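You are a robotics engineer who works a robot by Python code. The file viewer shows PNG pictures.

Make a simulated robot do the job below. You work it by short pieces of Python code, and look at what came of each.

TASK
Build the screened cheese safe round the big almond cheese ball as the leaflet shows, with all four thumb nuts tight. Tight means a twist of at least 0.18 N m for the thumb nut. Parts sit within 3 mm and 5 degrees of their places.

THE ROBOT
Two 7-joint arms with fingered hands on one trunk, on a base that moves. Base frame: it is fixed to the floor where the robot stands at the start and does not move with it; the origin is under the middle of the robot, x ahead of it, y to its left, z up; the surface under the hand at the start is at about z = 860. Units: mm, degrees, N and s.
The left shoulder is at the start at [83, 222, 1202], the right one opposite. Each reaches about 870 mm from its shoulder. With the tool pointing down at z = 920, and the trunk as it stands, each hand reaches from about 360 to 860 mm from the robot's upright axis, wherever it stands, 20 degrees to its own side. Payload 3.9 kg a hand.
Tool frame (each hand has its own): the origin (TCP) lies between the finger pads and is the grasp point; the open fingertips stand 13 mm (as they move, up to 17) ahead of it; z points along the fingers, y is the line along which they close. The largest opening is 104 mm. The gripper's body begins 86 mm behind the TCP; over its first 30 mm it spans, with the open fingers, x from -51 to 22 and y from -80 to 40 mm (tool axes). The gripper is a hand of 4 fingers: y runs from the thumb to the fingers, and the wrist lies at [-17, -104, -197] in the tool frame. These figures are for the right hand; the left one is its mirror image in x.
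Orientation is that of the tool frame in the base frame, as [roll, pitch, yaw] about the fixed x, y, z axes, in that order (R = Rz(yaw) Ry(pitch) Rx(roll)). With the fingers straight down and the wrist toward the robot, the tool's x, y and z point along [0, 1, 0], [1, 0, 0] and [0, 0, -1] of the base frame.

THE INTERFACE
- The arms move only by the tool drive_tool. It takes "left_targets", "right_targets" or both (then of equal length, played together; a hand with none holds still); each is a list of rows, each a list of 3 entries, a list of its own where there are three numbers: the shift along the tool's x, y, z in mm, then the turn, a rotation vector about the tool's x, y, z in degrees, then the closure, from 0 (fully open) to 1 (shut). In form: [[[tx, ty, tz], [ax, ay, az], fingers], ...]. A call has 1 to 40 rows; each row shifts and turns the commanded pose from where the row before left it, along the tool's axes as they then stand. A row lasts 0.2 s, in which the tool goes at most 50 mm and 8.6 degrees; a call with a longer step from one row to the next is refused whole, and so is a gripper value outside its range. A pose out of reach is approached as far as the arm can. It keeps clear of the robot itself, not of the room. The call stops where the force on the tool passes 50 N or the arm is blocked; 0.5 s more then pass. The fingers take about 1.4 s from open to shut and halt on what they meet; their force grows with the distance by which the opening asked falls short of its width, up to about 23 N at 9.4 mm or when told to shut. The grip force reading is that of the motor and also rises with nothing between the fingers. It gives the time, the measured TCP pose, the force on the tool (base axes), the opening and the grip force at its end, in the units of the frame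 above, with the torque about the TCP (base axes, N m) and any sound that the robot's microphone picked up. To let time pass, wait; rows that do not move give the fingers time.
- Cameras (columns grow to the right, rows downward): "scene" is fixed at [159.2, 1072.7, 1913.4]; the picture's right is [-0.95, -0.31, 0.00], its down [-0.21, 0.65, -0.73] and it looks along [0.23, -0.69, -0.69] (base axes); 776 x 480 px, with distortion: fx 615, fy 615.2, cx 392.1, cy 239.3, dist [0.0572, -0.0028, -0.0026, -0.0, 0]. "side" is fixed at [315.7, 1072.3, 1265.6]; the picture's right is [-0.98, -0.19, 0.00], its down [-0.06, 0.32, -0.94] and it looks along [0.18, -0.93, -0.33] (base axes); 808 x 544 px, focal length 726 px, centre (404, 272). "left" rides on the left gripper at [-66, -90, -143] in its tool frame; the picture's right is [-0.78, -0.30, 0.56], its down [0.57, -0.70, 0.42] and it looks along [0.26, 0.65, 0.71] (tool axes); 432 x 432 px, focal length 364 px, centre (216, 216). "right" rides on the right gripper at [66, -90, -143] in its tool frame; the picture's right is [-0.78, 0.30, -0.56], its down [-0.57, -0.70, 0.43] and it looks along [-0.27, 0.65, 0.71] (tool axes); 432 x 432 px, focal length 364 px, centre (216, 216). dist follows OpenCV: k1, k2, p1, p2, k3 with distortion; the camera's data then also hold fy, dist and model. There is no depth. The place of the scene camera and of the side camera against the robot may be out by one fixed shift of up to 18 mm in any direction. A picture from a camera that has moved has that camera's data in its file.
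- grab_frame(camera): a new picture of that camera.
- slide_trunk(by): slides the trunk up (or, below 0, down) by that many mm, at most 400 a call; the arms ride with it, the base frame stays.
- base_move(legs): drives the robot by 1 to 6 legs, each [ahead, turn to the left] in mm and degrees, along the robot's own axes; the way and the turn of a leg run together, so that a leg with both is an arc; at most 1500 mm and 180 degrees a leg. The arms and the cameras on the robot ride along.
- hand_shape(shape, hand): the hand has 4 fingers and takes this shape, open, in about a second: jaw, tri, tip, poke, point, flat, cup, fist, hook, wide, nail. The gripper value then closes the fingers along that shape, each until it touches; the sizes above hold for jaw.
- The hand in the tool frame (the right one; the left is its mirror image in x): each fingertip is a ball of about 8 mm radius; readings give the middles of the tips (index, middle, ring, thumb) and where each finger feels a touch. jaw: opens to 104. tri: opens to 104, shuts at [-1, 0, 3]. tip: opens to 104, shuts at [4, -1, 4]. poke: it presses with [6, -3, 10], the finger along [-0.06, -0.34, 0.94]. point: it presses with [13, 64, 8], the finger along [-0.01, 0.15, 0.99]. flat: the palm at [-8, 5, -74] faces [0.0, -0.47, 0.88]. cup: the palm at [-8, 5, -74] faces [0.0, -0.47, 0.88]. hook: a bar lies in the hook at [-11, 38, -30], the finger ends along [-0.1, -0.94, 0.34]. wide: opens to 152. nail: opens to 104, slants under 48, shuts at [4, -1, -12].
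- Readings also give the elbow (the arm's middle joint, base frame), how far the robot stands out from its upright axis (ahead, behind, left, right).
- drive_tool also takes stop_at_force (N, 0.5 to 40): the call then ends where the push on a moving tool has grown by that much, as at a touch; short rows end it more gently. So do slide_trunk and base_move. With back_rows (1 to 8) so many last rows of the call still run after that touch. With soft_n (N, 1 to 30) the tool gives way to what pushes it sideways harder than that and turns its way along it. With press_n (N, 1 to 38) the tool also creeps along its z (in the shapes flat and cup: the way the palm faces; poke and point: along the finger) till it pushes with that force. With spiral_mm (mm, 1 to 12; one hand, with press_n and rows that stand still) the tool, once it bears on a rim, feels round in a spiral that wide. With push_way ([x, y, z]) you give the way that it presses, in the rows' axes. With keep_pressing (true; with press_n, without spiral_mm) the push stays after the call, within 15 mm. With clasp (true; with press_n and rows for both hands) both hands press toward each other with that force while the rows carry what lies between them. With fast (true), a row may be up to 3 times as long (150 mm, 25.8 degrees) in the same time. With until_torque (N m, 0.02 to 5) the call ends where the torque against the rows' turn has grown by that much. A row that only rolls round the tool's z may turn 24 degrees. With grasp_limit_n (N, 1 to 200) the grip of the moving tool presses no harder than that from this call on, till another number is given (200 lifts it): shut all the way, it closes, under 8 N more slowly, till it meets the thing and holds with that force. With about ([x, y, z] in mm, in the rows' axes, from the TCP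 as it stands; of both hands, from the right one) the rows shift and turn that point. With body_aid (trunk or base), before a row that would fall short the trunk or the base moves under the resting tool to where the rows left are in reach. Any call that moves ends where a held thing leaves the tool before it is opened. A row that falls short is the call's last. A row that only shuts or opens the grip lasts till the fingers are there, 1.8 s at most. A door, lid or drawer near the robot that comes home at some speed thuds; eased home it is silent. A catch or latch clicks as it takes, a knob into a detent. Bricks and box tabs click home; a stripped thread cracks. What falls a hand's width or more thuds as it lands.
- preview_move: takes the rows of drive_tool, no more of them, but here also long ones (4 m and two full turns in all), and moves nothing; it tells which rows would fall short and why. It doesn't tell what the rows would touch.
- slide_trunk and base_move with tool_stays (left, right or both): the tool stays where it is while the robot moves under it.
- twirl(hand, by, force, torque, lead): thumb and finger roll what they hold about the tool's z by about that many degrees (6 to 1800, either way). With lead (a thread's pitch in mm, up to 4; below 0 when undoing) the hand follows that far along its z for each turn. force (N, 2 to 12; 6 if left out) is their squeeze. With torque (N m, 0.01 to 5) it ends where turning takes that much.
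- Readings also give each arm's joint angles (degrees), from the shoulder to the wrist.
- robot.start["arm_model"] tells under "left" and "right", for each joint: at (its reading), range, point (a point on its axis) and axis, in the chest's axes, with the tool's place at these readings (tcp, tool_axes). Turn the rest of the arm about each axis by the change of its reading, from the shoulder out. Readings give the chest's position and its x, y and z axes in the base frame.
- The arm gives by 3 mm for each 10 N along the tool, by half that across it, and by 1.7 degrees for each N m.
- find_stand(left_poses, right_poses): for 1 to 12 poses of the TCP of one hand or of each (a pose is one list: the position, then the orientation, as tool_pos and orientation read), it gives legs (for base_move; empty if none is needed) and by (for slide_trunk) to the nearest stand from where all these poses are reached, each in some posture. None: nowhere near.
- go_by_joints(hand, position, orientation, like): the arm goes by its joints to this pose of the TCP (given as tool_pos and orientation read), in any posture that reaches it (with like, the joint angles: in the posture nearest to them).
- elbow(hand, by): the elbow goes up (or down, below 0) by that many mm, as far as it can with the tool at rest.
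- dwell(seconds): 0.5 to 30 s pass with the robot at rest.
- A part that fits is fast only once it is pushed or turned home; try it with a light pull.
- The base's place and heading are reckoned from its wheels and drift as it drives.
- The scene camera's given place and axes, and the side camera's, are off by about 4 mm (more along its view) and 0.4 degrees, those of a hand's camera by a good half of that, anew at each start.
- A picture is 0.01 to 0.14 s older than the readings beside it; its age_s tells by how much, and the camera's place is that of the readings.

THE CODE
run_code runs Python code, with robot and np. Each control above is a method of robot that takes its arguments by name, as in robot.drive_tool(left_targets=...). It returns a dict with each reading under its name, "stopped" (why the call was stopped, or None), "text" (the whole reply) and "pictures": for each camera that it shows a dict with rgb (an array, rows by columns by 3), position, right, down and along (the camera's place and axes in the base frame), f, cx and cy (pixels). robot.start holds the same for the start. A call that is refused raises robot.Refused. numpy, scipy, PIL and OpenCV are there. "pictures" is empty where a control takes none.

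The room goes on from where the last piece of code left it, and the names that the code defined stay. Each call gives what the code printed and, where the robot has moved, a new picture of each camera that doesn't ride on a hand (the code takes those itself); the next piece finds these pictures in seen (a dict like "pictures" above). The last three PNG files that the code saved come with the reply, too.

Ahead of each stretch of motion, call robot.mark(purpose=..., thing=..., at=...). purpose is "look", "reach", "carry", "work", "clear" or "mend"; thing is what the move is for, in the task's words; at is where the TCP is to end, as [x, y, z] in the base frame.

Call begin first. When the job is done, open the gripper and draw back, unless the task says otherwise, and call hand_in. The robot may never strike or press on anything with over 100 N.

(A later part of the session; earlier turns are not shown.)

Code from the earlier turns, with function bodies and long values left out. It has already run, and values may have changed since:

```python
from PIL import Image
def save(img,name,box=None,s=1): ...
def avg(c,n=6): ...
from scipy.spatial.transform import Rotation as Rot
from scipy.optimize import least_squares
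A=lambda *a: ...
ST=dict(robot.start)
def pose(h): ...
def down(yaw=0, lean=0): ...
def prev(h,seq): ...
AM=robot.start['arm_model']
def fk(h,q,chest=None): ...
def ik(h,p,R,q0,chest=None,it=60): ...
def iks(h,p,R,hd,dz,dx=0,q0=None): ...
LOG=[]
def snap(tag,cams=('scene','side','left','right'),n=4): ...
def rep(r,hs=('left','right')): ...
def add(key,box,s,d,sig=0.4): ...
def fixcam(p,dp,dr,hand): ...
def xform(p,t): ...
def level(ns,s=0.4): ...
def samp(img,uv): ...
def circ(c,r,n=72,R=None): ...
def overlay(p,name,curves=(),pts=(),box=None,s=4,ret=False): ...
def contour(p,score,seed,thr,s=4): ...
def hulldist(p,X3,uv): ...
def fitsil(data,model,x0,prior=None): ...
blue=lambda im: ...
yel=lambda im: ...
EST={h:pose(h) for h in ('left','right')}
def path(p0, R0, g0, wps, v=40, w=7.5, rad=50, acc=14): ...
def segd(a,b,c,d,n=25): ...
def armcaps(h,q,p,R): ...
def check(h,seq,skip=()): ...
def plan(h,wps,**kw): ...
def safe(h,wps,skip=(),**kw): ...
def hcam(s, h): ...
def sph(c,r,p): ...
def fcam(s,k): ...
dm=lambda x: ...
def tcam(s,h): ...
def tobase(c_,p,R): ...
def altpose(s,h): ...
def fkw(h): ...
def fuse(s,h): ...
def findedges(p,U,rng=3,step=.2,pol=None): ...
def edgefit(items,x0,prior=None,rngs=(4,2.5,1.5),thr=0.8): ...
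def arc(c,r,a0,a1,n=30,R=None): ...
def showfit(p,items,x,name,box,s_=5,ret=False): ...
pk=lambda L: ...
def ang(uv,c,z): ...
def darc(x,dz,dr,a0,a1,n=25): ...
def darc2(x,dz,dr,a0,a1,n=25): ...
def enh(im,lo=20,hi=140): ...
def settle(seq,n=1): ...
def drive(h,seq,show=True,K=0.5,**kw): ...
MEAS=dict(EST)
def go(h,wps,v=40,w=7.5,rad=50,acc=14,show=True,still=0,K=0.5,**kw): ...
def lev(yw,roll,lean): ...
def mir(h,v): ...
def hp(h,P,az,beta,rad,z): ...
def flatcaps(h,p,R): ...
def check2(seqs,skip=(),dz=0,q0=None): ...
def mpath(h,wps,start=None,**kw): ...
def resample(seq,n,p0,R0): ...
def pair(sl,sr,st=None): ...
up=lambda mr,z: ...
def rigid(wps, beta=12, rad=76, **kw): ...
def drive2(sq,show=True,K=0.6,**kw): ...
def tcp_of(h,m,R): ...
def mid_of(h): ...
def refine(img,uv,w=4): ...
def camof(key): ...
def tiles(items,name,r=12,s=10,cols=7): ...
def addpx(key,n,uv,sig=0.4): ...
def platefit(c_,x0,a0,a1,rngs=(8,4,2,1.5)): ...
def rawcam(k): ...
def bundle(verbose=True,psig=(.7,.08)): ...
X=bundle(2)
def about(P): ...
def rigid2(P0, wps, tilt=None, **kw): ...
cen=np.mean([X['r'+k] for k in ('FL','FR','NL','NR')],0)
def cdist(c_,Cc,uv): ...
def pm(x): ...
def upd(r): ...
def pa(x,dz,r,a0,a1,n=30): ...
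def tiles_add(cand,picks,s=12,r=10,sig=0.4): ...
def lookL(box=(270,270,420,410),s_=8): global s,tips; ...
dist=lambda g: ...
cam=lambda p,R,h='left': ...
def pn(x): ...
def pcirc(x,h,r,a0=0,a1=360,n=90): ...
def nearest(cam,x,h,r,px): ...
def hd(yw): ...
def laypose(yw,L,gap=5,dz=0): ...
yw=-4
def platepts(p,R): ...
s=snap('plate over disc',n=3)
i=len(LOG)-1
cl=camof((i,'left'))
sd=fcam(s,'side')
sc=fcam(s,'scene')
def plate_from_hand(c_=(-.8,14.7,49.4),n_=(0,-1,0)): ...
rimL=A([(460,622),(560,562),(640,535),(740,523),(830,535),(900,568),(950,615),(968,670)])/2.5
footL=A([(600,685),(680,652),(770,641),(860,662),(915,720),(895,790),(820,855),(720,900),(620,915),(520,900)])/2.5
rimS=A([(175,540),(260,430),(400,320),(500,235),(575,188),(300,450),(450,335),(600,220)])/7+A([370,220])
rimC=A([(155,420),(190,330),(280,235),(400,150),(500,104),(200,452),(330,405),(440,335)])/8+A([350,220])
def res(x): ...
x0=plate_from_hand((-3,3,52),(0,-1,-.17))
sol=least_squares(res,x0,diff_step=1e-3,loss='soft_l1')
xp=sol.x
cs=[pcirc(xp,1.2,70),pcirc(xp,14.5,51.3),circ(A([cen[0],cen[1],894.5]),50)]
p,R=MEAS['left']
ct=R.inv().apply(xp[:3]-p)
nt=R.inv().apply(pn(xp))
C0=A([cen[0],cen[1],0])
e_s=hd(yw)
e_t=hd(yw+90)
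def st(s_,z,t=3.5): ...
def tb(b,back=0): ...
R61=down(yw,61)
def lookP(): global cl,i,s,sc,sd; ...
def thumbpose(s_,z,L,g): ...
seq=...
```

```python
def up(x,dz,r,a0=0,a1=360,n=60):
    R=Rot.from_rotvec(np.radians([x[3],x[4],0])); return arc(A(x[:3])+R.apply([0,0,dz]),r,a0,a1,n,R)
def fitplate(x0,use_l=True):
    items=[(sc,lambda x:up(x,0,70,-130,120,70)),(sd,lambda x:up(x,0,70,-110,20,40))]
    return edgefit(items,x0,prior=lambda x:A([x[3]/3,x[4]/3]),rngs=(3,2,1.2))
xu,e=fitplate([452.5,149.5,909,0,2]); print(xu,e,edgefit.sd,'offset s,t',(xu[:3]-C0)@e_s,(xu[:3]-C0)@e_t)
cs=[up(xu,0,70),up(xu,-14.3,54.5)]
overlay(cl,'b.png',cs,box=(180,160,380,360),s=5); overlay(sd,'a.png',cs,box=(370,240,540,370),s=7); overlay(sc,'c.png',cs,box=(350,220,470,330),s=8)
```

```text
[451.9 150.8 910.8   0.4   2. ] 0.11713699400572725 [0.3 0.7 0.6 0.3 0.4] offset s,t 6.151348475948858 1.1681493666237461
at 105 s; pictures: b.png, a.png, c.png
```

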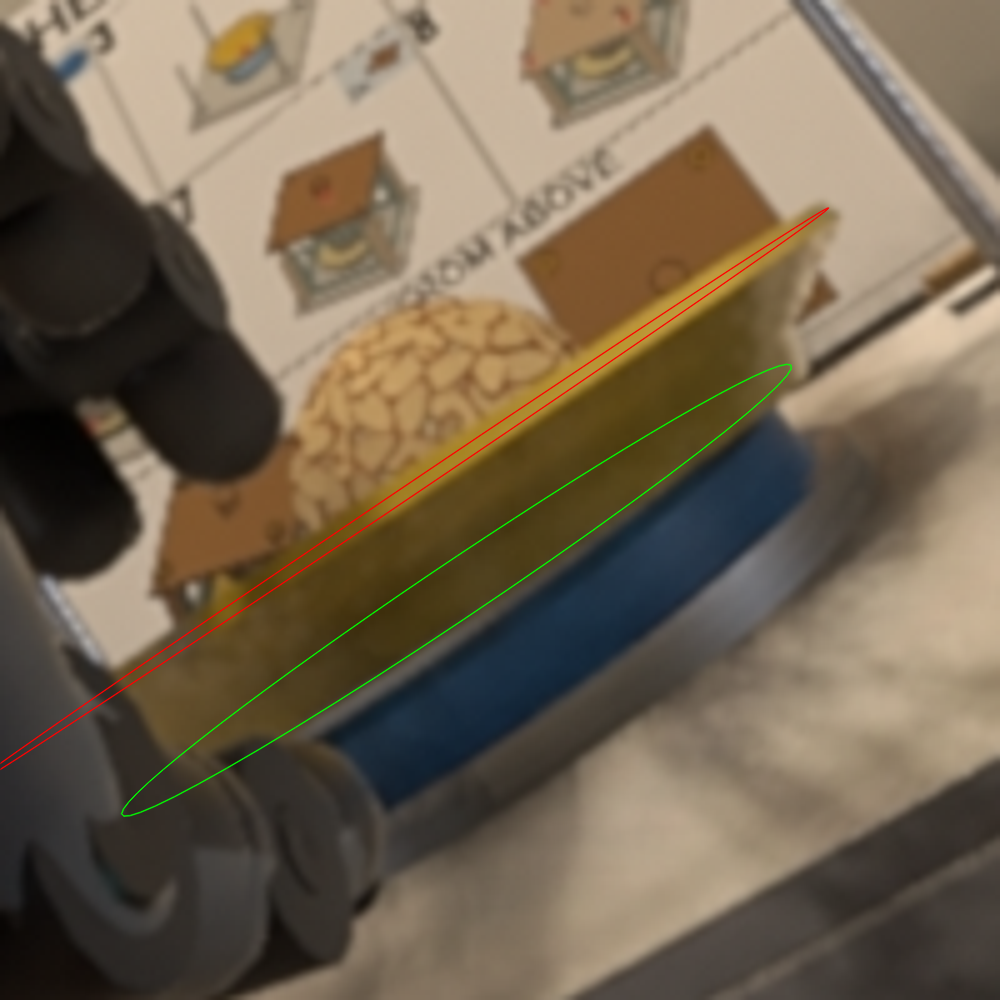

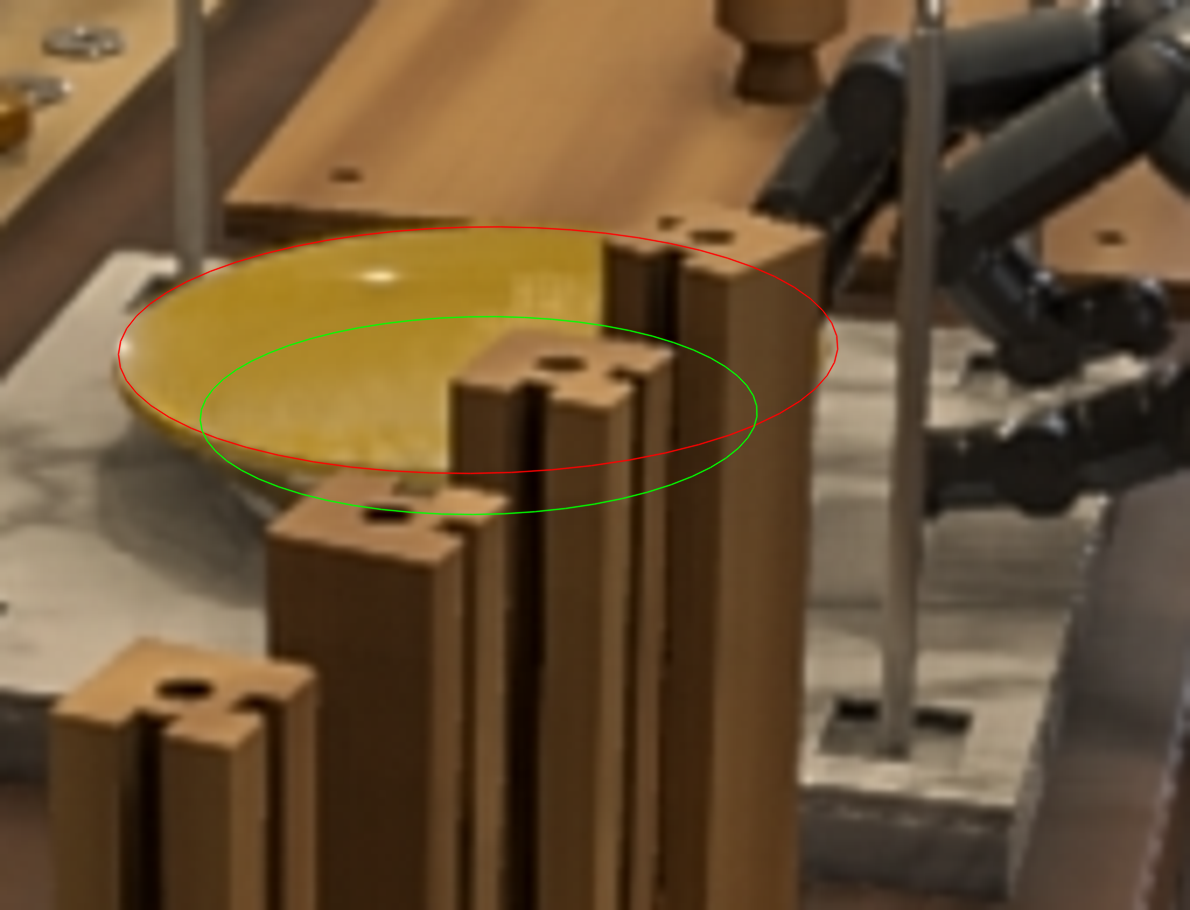

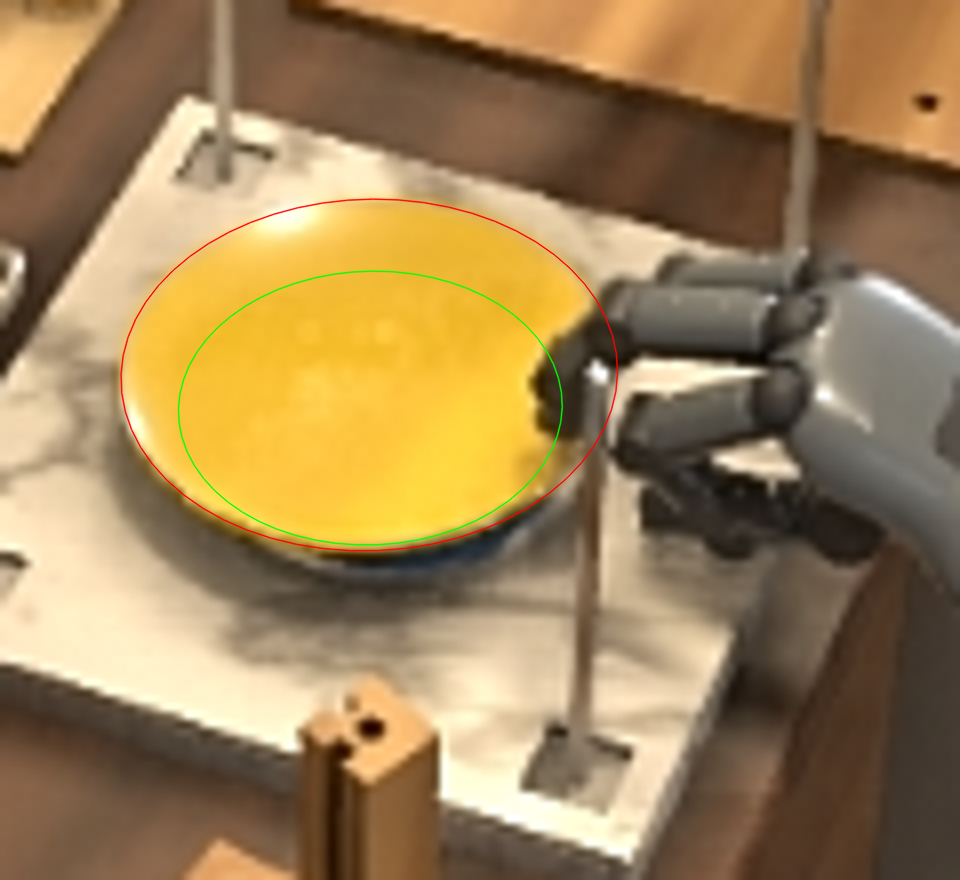

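```python
def fingerpose(s_,z,L,g=.72,t=1.2):
    R=down(yw,L); return st(s_,z,t)-R.apply([0.8,dist(g)/2,3.5]),R,g
wps=[fingerpose(-47,926,35,t=2.5),fingerpose(-41,914,17)]
print([w[0] for w in wps],safe('left',wps,v=12,w=7))
robot.mark(purpose='work',thing='yellow plate',at=fingerpose(-50,908,17)[0].round().tolist())
r=go('left',wps,v=12,w=7,rad=8,acc=6,show=False)
R17=down(yw,17); pw=R17.inv().apply([0,0,-1]).tolist(); dv=R17.inv().apply(-e_s*1.5-e_t*.2).tolist()
r=robot.drive_tool(left_targets=[[[0,0,0],[0,0,0],.72]]*3+[[dv,[0,0,0],.72]]*6+[[[0,0,0],[0,0,0],.72]]*2,press_n=3,push_way=pw); rep(r,('left',))
def resync(h):
    pic=robot.grab_frame(camera=h)['pictures'][h]
    MEAS[h]=fuse({'L':pose('left'),'R':pose('right'),h:pic},h); EST[h]=MEAS[h]
resync('left'); lookP()
```

```text
check ({'upper': (330, 'other_upper'), 'fore': (105, 'rodNL'), 'hand': (42, 'rodNL'), 'cam': (72, 'rodNR')}, np.float64(0.2), array([  4.,  39., -65., 115., -30., -47.,  67.])) every row is in reach
[array([379.1, 156.5, 916.4]), array([383. , 154.9, 911. ])] True
t 109.3 stopped: None
  left [373.1, 154.6, 908.7] [163.0, 0.2, 85.9] F [0.6, 0.5, 3.0] T [0.03, -0.06, 0.01] w 29.5 g 0.0 el [-50.9, 395.2, 1110.4] q [1.6, 39.8, -64.7, 116.0, -31.4, -46.1, 66.7]
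    left_mean force : [1.5, 0.29, 3.25]
    left_touch : [[-12.1, 21.2, 12.1], [10.0, 19.1, 11.0], None, None]
    right_mean force : [-0.22, -0.24, 0.03]
    left joints allow a turn about the tool's z of : [200.0, -80.0]
[array([-49.8, -10.6, 912.2]), array([-51.1,   9.9, 912.2]), array([-94.7,  28.7, 958.5]), array([-93.1,  -1.6, 898.8])]
at 109 s; pictures: scene, side, b.png, a.png, c.png
```

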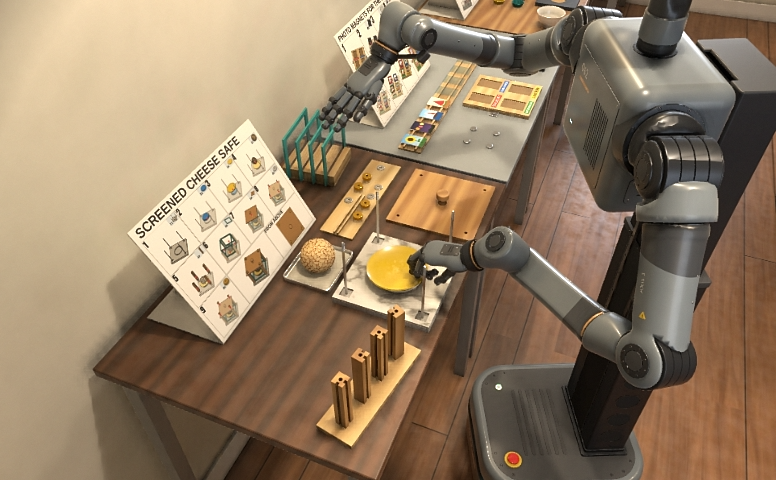

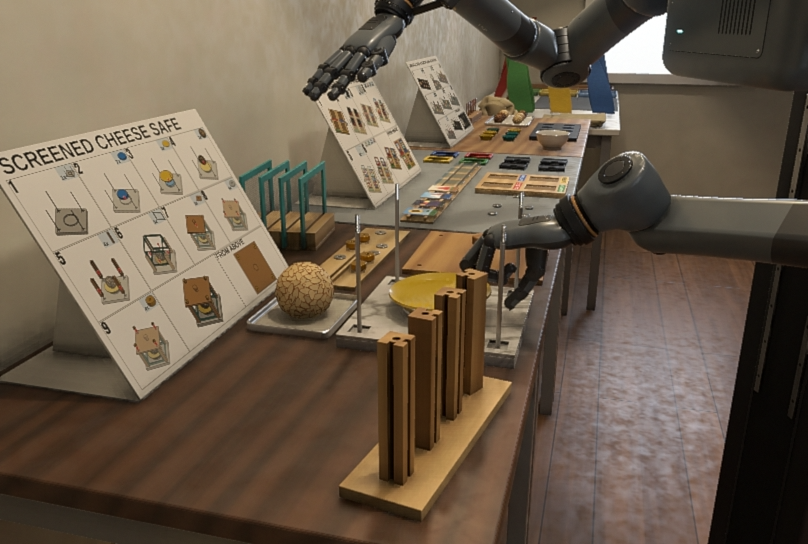

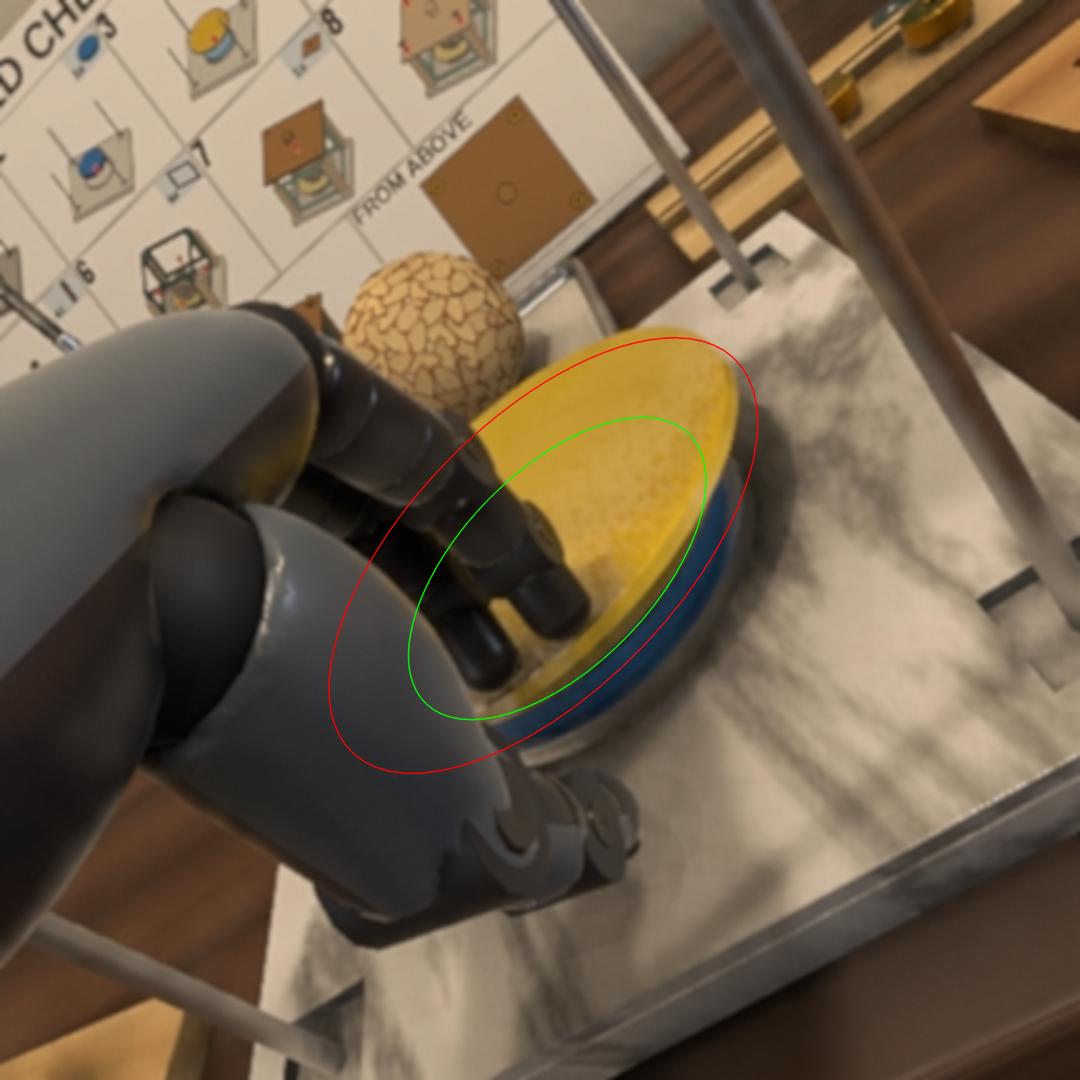

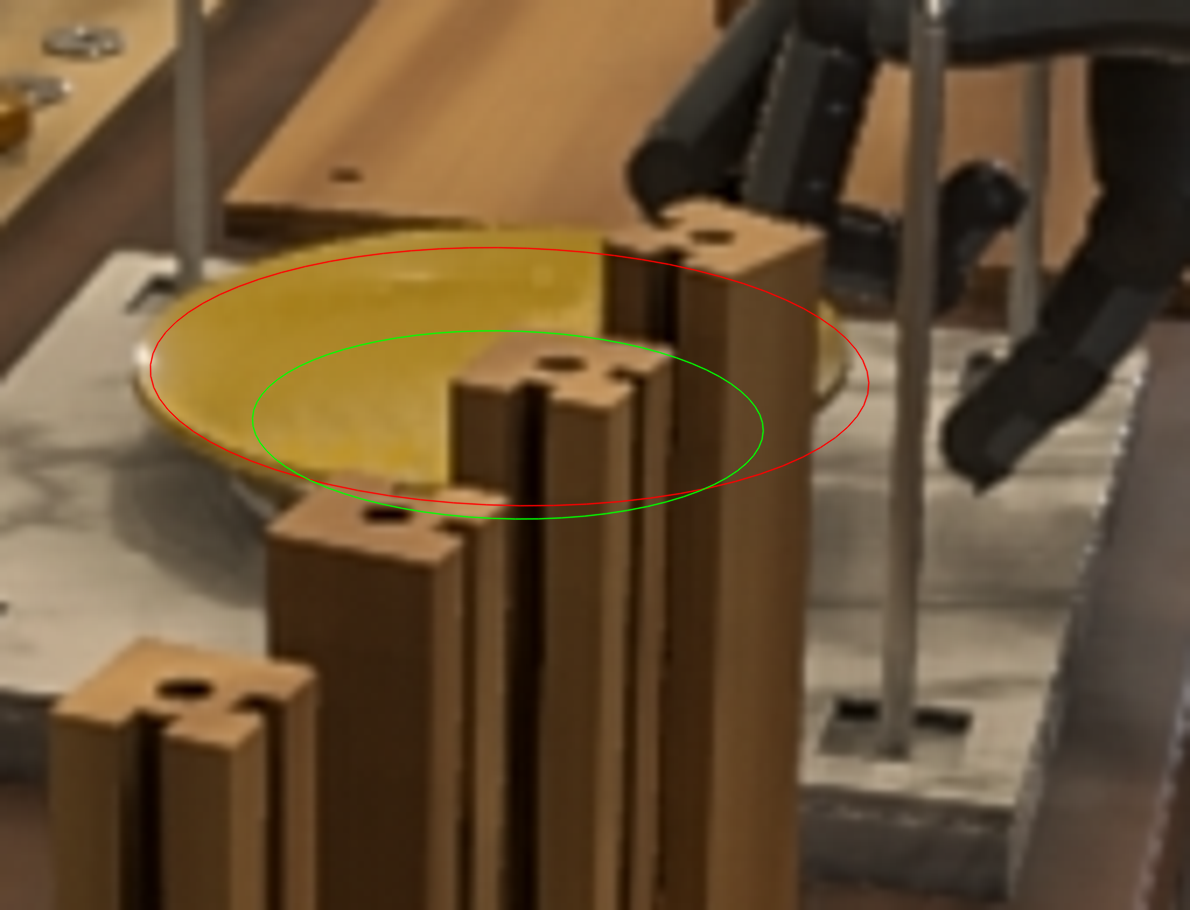

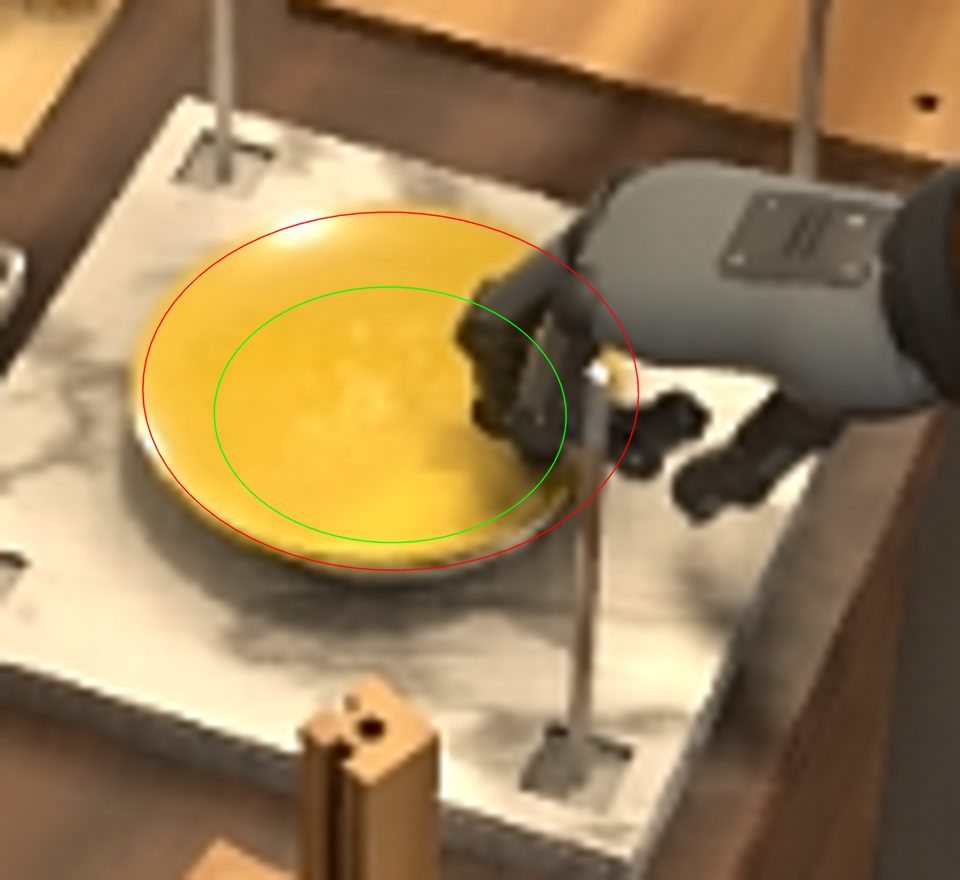

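```python
def fitplate(x0):
    items=[(sc,lambda x:up(x,0,70,-110,120,70)),(sd,lambda x:up(x,0,70,-110,20,40))]
    return edgefit(items,x0,prior=lambda x:A([x[3]/3,x[4]/3]),rngs=(3,2,1.2))
xu,e=fitplate([449,150,910,0,2]); print(xu,e,edgefit.sd,'offset s,t',(xu[:3]-C0)@e_s,(xu[:3]-C0)@e_t)
cs=[up(xu,0,70),up(xu,-15.5,54.5)]
overlay(cl,'b.png',cs,box=(150,110,350,330),s=5); overlay(sd,'a.png',cs,box=(370,240,540,370),s=7)
```

```text
[448.  151.8 909.2  -0.7   0.7] 0.12310579418450515 [0.3 0.7 0.7 0.3 0.5] offset s,t 2.2104872844989405 1.8887127190394741
at 109 s; pictures: b.png, a.png
```

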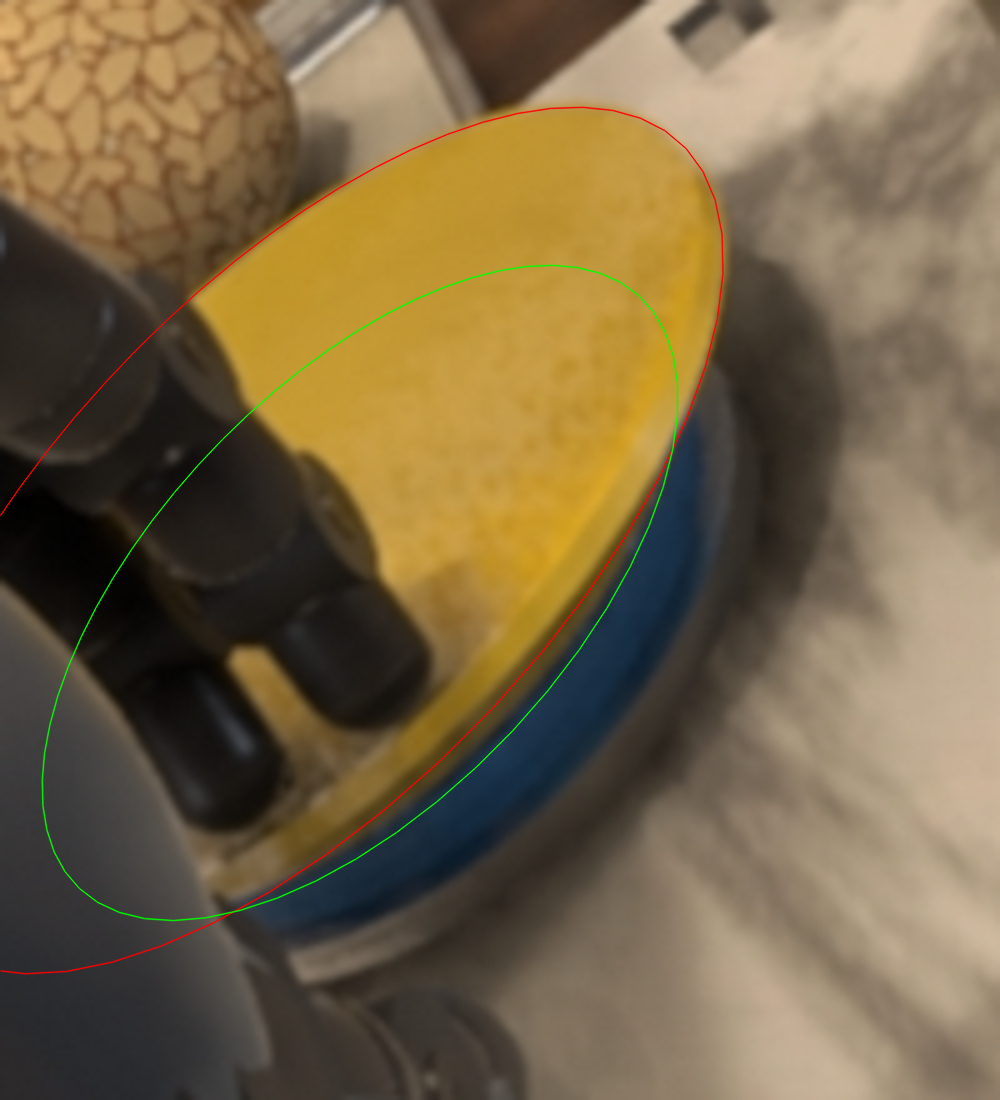

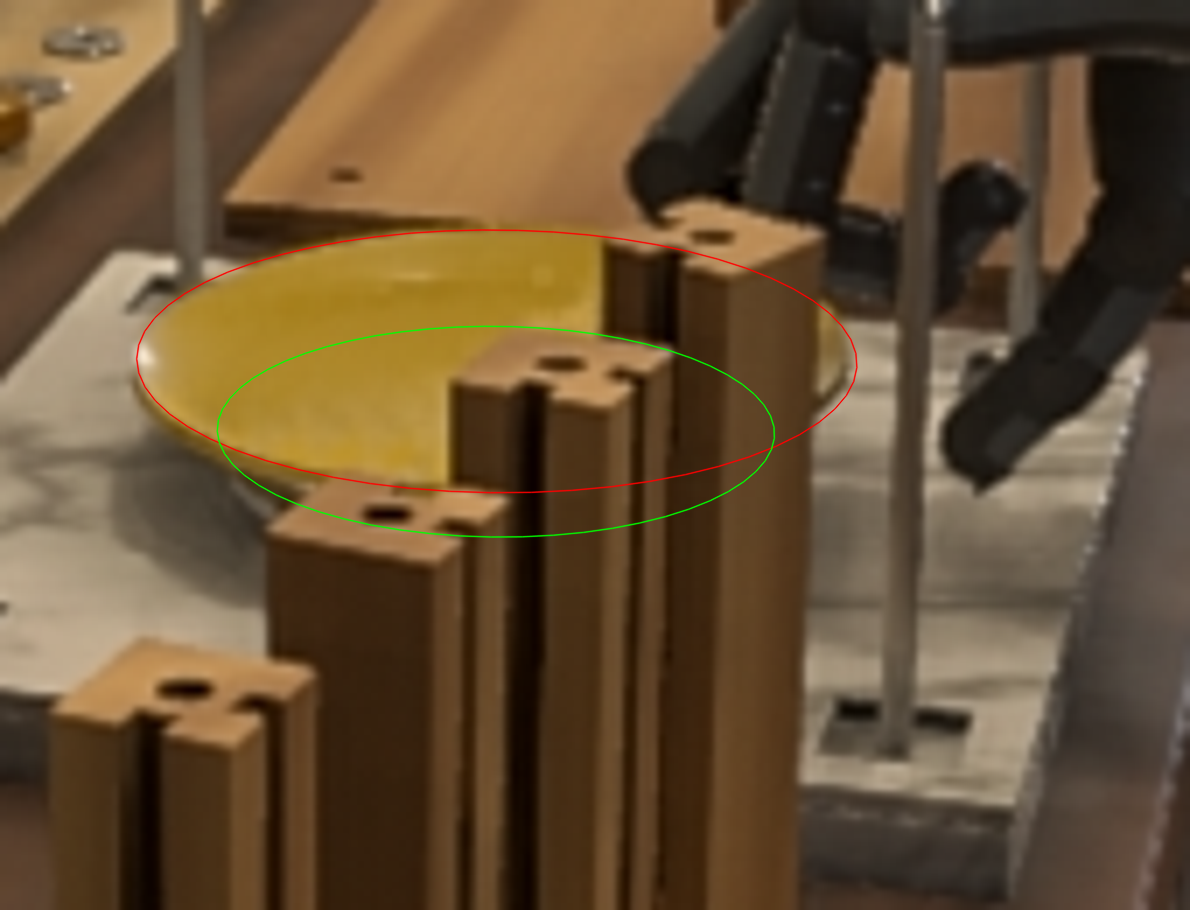

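```python
im=avg('left',8); cl['rgb']=im['rgb']
cs=[circ(A([cen[0],cen[1],883.8]),55.2),circ(A([cen[0],cen[1],879.2]),55.2),circ(A([cen[0],cen[1],883.8]),50.3),circ(A([cen[0],cen[1],894.5]),50)]
g_=(255*(cl['rgb']/255.)**.6).astype(np.uint8); c2=dict(cl); c2['rgb']=g_
overlay(c2,'a.png',cs,box=(180,160,320,320),s=7); overlay(c2,'b.png',[],box=(180,160,320,320),s=7)
print(cl['position'])
```

```text
[ 241.    98.4 1019.5]
at 109 s; pictures: a.png, b.png
```

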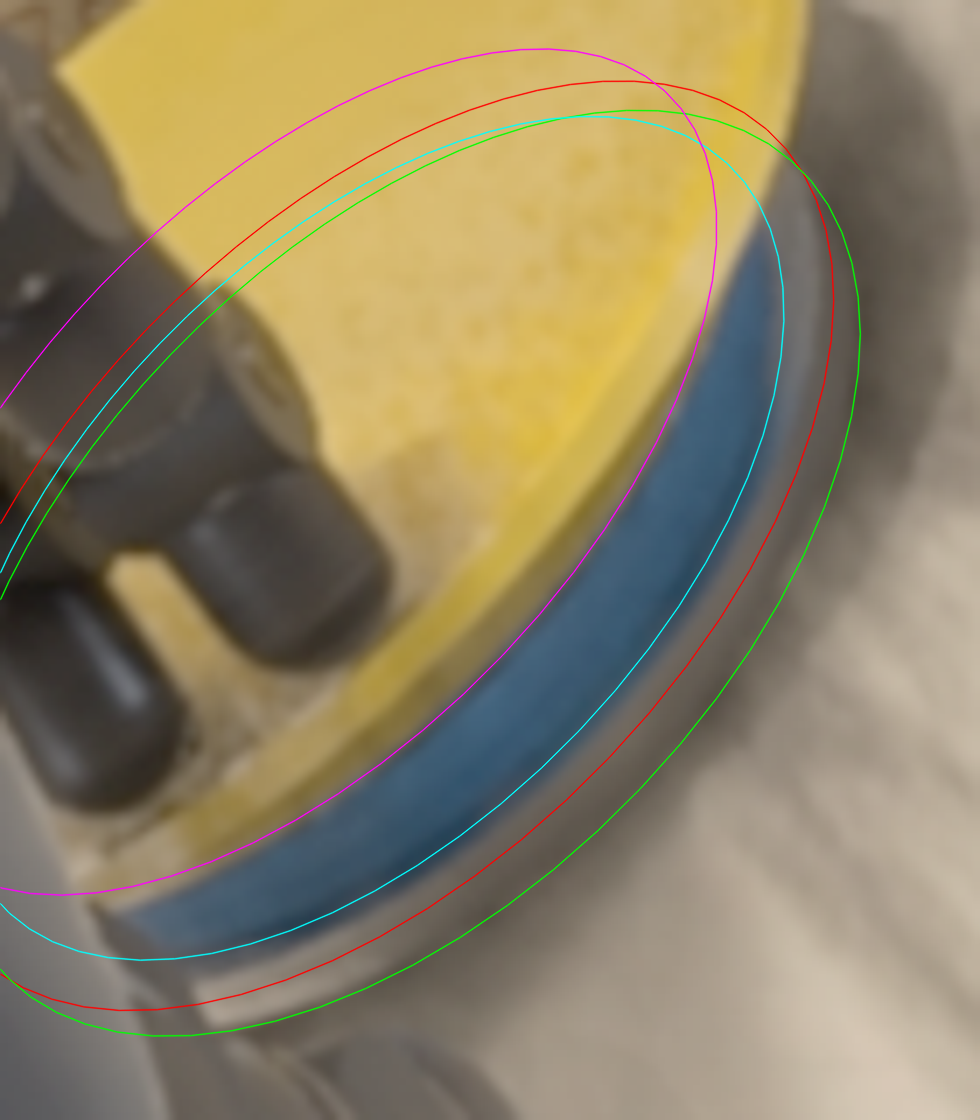

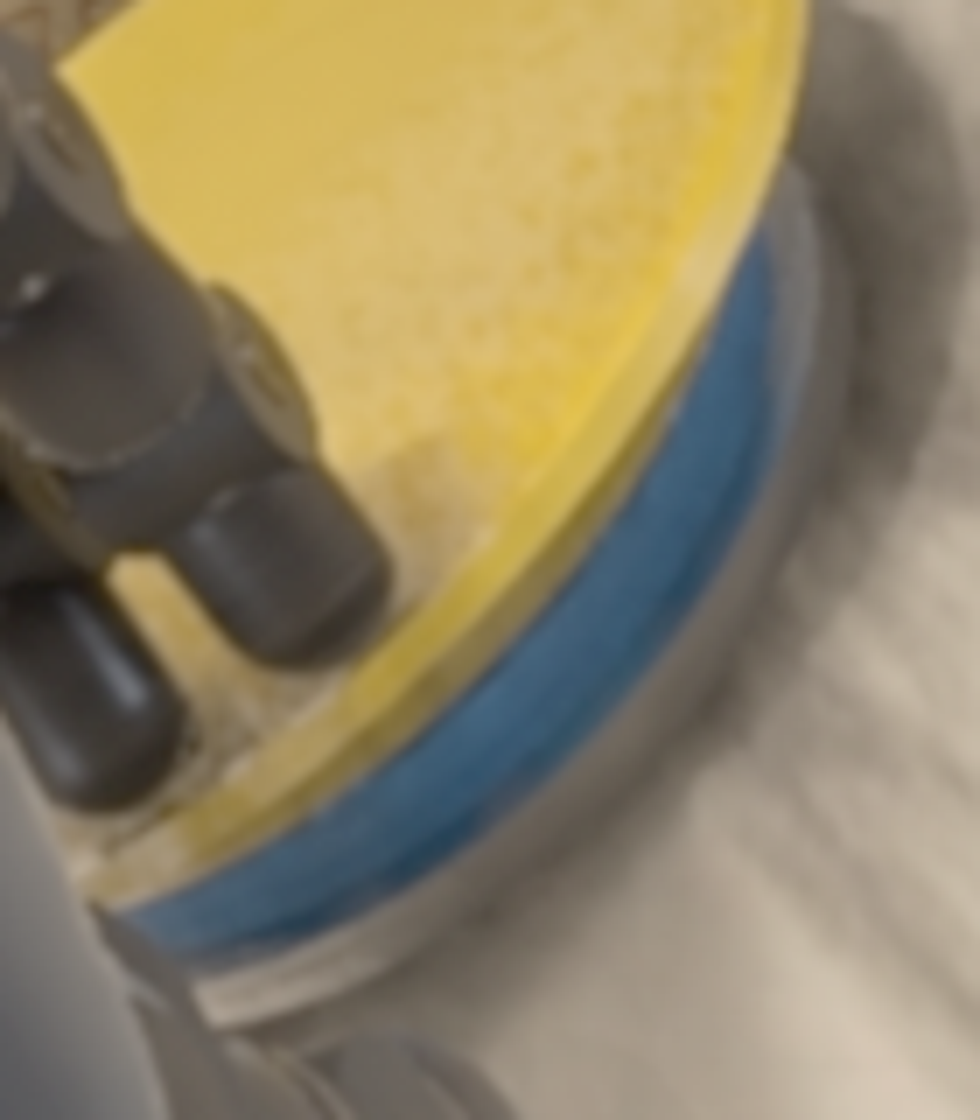

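```python
dv=R17.inv().apply(-e_s*1.1-e_t*.3).tolist()
robot.mark(purpose='work',thing='yellow plate',at=(EST['left'][0]-e_s*4.5-A([0,1,3])).round().tolist())
r=robot.drive_tool(left_targets=[[dv,[0,0,0],.72]]*4+[[[0,0,0],[0,0,0],.72]]*3,press_n=3,push_way=pw); rep(r,('left',))
resync('left'); lookP()
xu,e=fitplate([446,150,908,0,0]); print(xu,e,edgefit.sd,'offset s,t',(xu[:3]-C0)@e_s,(xu[:3]-C0)@e_t)
g_=(255*(cl['rgb']/255.)**.6).astype(np.uint8); c2=dict(cl); c2['rgb']=g_
overlay(c2,'b.png',[up(xu,0,70),circ(A([cen[0],cen[1],894.5]),50)],box=(180,130,330,320),s=6)
```

```text
t 111.0 stopped: None
  left [368.9, 152.9, 905.6] [163.0, 0.2, 85.9] F [-0.1, 0.4, 2.2] T [0.03, -0.07, 0.02] w 29.8 g 0.0 el [-53.5, 392.2, 1107.2] q [0.8, 39.8, -64.7, 115.6, -32.3, -45.6, 67.1]
    left_mean force : [-0.09, -0.09, 0.21]
    left_touch : [None, [12.0, 19.9, 11.5], None, None]
    right_mean force : [0.04, 0.1, -0.06]
    left joints allow a turn about the tool's z of : [200.0, -80.0]
[array([-54.9, -11.6, 908.2]), array([-55.3,   8.5, 908.1]), array([-99.7,  27.7, 954.5]), array([-98.2,  -2.6, 894.9])]
[443.3 152.2 907.8  -0.7  -1.3] 0.10736190576397099 [0.3 0.7 0.6 0.3 0.3] offset s,t -2.5413590657199876 1.933812622736346
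at 111 s; pictures: scene, side, a.png, c.png, b.png
```

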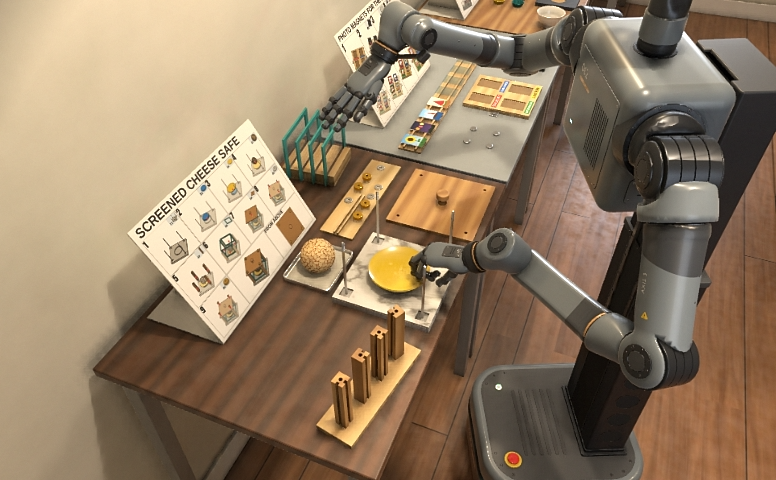

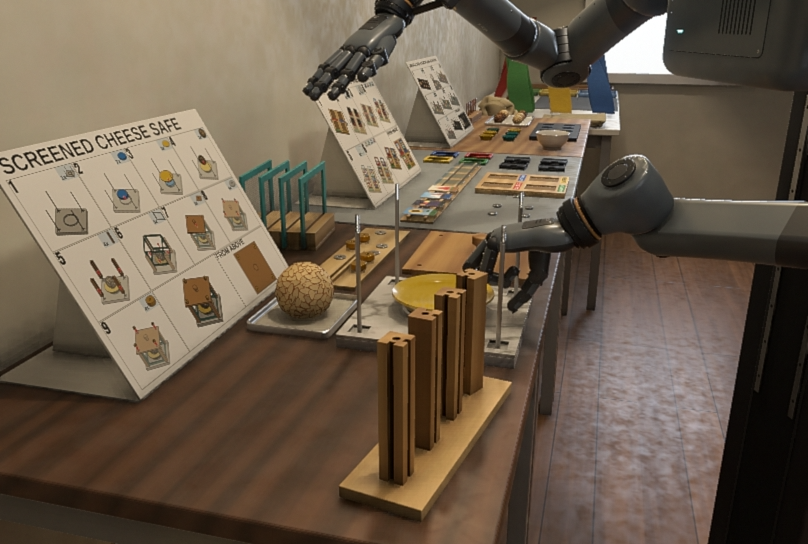

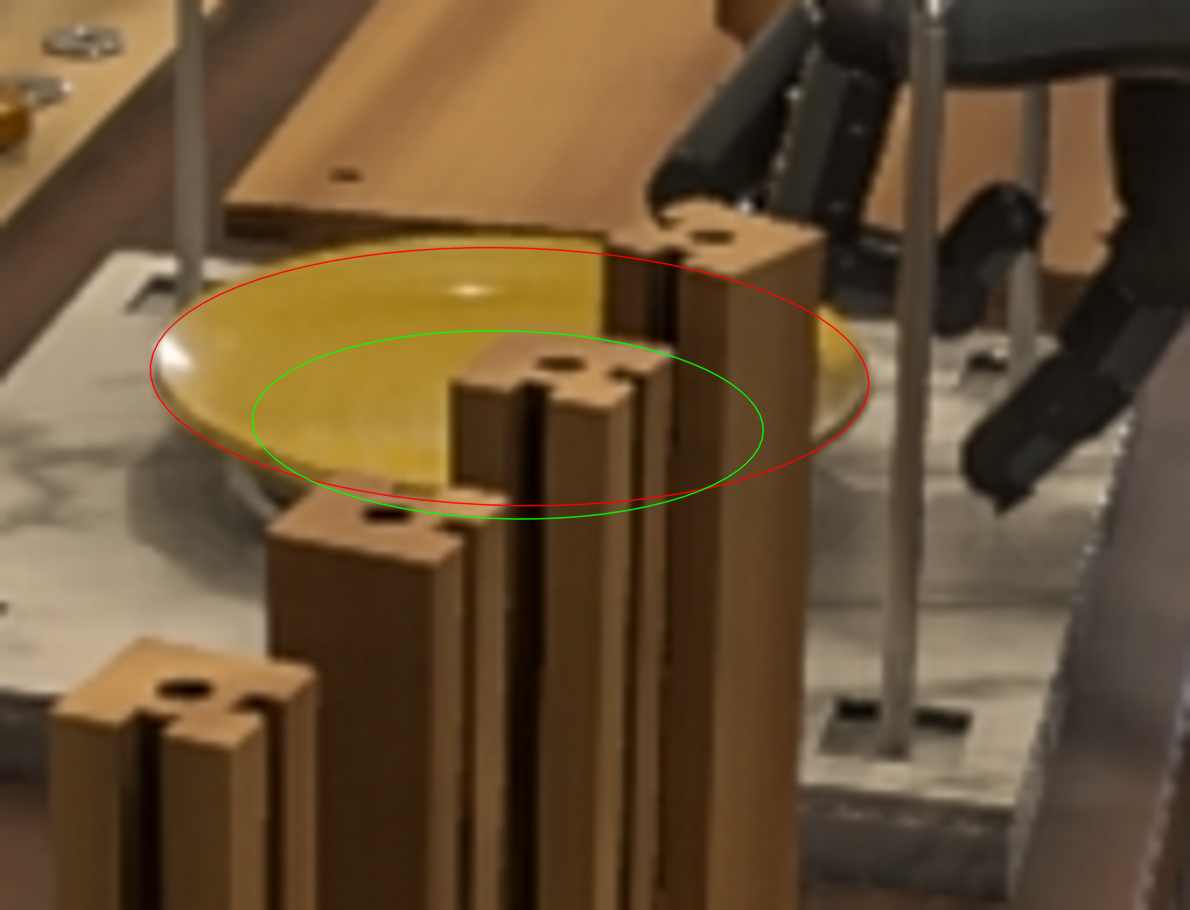

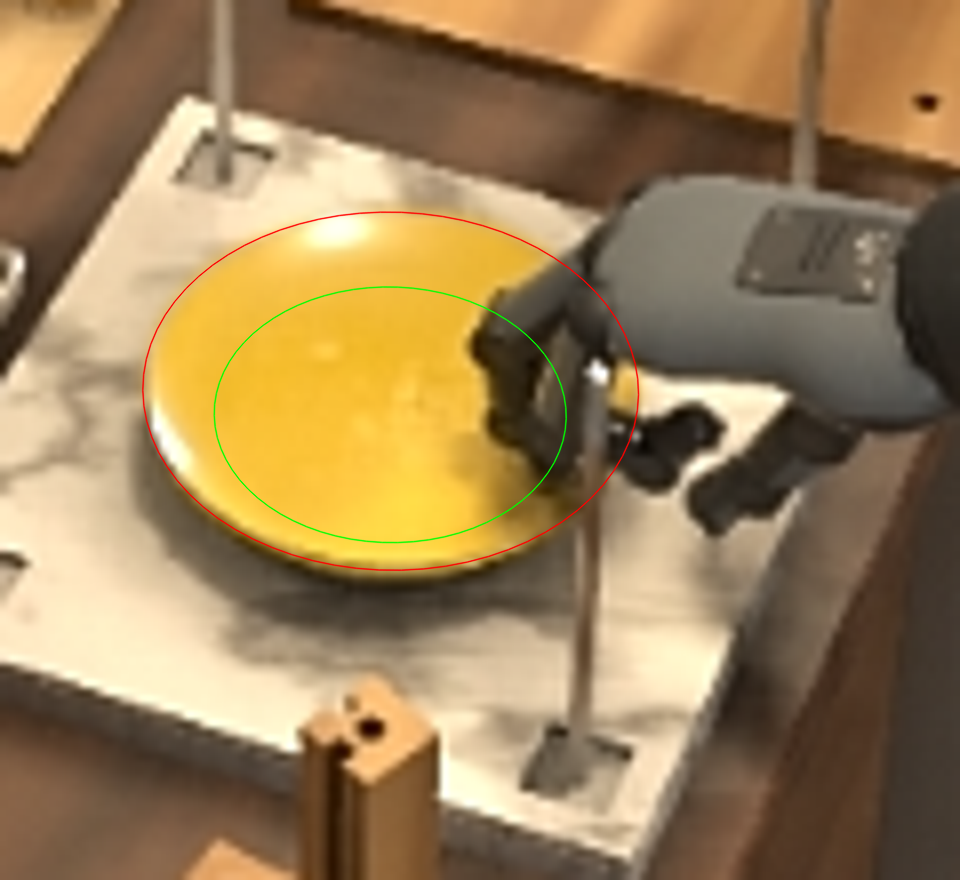

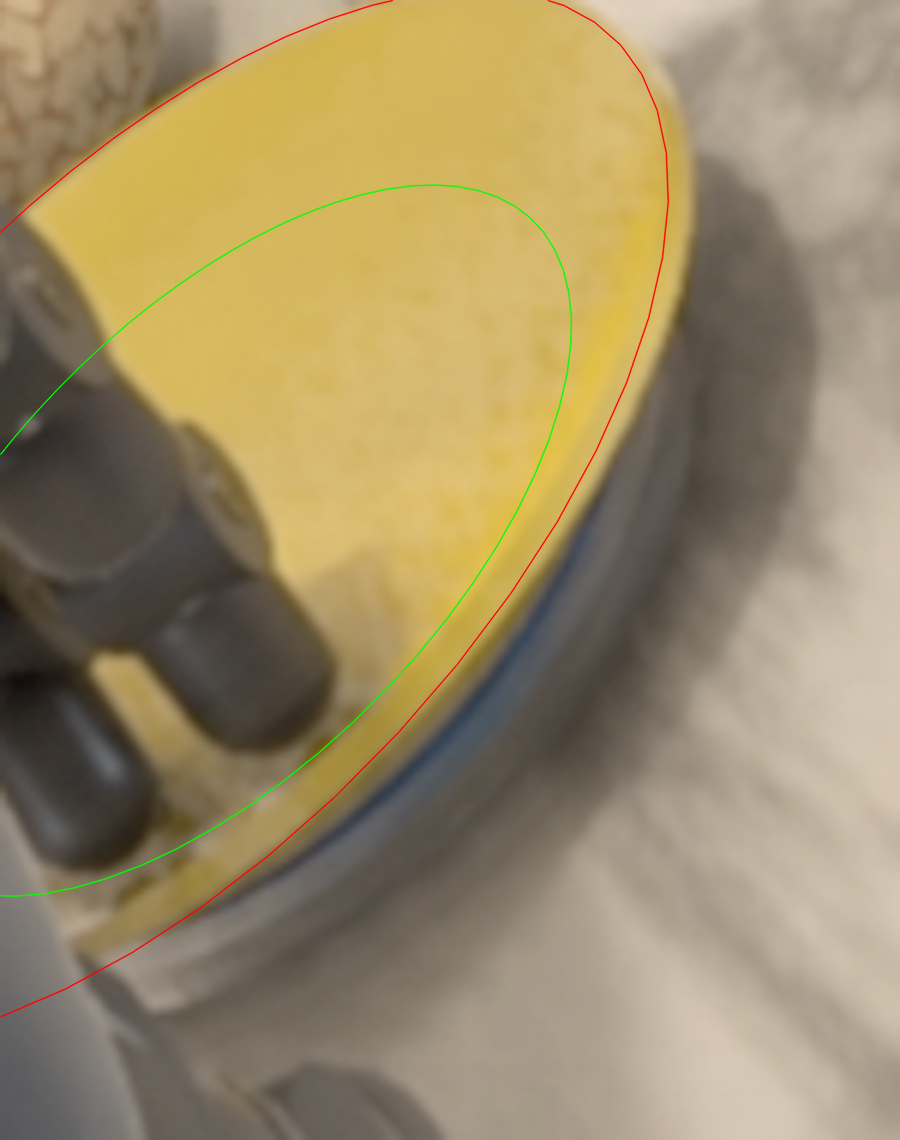

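```python
for h in ('left','right'): print(h,AM[h]['range'])
print({k:np.round(v,1).tolist() for k,v in X.items()})
print(ST['chest position'],ST['trunk travel left (down, up)'],ST['right_joint angles'])
s=snap('plate seated',n=8); i=len(LOG)-1; sd=fcam(s,'side'); sc=fcam(s,'scene'); cl=camof((i,'left')); cr=camof((i,'right'))
items=[(c_,(lambda c_:lambda x:sph(x[:3],x[3],c_))(c_)) for c_ in (sd,sc)]
xb,e=edgefit(items,[638,161,903,38.5],rngs=(3,2,1.2)); print(xb,e,edgefit.sd)
a_=overlay(sd,'',[sph(xb[:3],xb[3],sd)],box=(265,250,345,330),s=6,ret=True); b_=overlay(sc,'',[sph(xb[:3],xb[3],sc)],box=(287,226,347,286),s=8,ret=True)
Image.fromarray(np.hstack([a_,b_])).save('a.png')
overlay(cr,'b.png',[sph(xb[:3],xb[3],cr)],s=2.5)
save(sd['rgb'],'c.png',box=(360,255,500,365),s=8)
```

```text
left [[-66.0, 170.0], [-23.0, 147.0], [-147.0, 147.0], [2.0, 144.0], [-164.0, 164.0], [-115.0, 115.0], [-172.0, 172.0]]
right [[-66.0, 170.0], [-23.0, 147.0], [-147.0, 147.0], [2.0, 144.0], [-164.0, 164.0], [-115.0, 115.0], [-172.0, 172.0]]
{'Aa': [756.4, 130.4, 934.1], 'Ab': [752.2, 62.3, 934.1], 'Ac': [718.2, 64.5, 875.3], 'Ad': [722.5, 132.7, 875.3], 'LBL': [736.5, 435.3, 864.9], 'LBR': [709.8, 14.6, 864.8], 'LTL': [886.9, 425.0, 1125.5], 'LTR': [859.6, 5.7, 1125.7], 'bFL': [541.9, 234.4, 875.1], 'bFR': [529.2, 53.6, 875.1], 'bNL': [362.4, 246.2, 875.3], 'bNR': [349.0, 66.7, 875.6], 'foot': [903.2, 2.9, 860.1], 'hFL': [514.4, -59.5, 870.8], 'hFR': [504.4, -238.4, 870.7], 'hNL': [334.1, -50.2, 870.8], 'hNR': [324.5, -230.2, 870.8], 'knob': [419.4, -143.3, 902.1], 'lFL': [539.5, -36.9, 870.6], 'lFR': [526.8, -263.5, 870.8], 'lNL': [311.4, -24.3, 870.8], 'lNR': [300.0, -253.1, 870.9], 'nut1': [640.1, -177.1, 882.0], 'nut2': [647.7, -131.2, 882.0], 'nut3': [605.7, -67.8, 881.9], 'nut4': [608.3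, -18.7, 882.3], 'p1': [433.1, 526.5, 1007.5], 'p2': [419.2, 467.9, 1007.5], 'p3': [405.5, 409.4, 1007.6], 'p4': [391.8, 350.8, 1007.6], 'pbFL': [479.5, 551.1, 871.3], 'pbNL': [402.4, 569.1, 872.0], 'plateB': [573.5, 510.5, 876.9], 'plateC': [607.0, 369.0, 877.1], 'rFL': [541.9, 234.0, 1031.8], 'rFR': [529.3, 53.5, 1031.9], 'rNL': [362.4, 246.2, 1031.7], 'rNR': [349.0, 66.7, 1031.5], 's1L': [844.7, -112.3, 994.6], 's1R': [851.6, -274.9, 993.8], 's2L': [808.9, -113.5, 994.6], 's2R': [816.2, -276.8, 993.0], 's3L': [772.9, -114.7, 994.8], 's3R': [780.4, -278.7, 992.8], 's4L': [736.8, -116.1, 995.1], 's4R': [743.3, -279.1, 994.7], 'sFL': [567.5, 255.9, 879.0], 'sFR': [551.0, 27.9, 879.4], 'sNL': [340.1, 272.8, 879.5], 'sNR': [323.3, 44.9, 879.4], 'tFL': [684.3, 49.5, 868.5], 'tFR': [657.7, -268.3, 868.5], 'tNL': [593.9, 57.4, 868.4], 'tNR': [568.7, -261.1, 868.7], 'w1': [621.5, -236.6, 870.0], 'w2': [600.1, -153.8, 870.0], 'w3': [605.3, -110.2, 870.1], 'w4': [656.6, -76.3, 870.1]}
[0.2, 0.3, 1346.4] [-800.0, 140.0] [10.7, 54.5, -2.2, 124.2, 63.7, -79.2, 1.5]
[638.9 163.4 900.8  38.6] 0.40514676404866545 [0.4 0.9 0.5 0.2]
at 111 s; pictures: a.png, b.png, c.png
```

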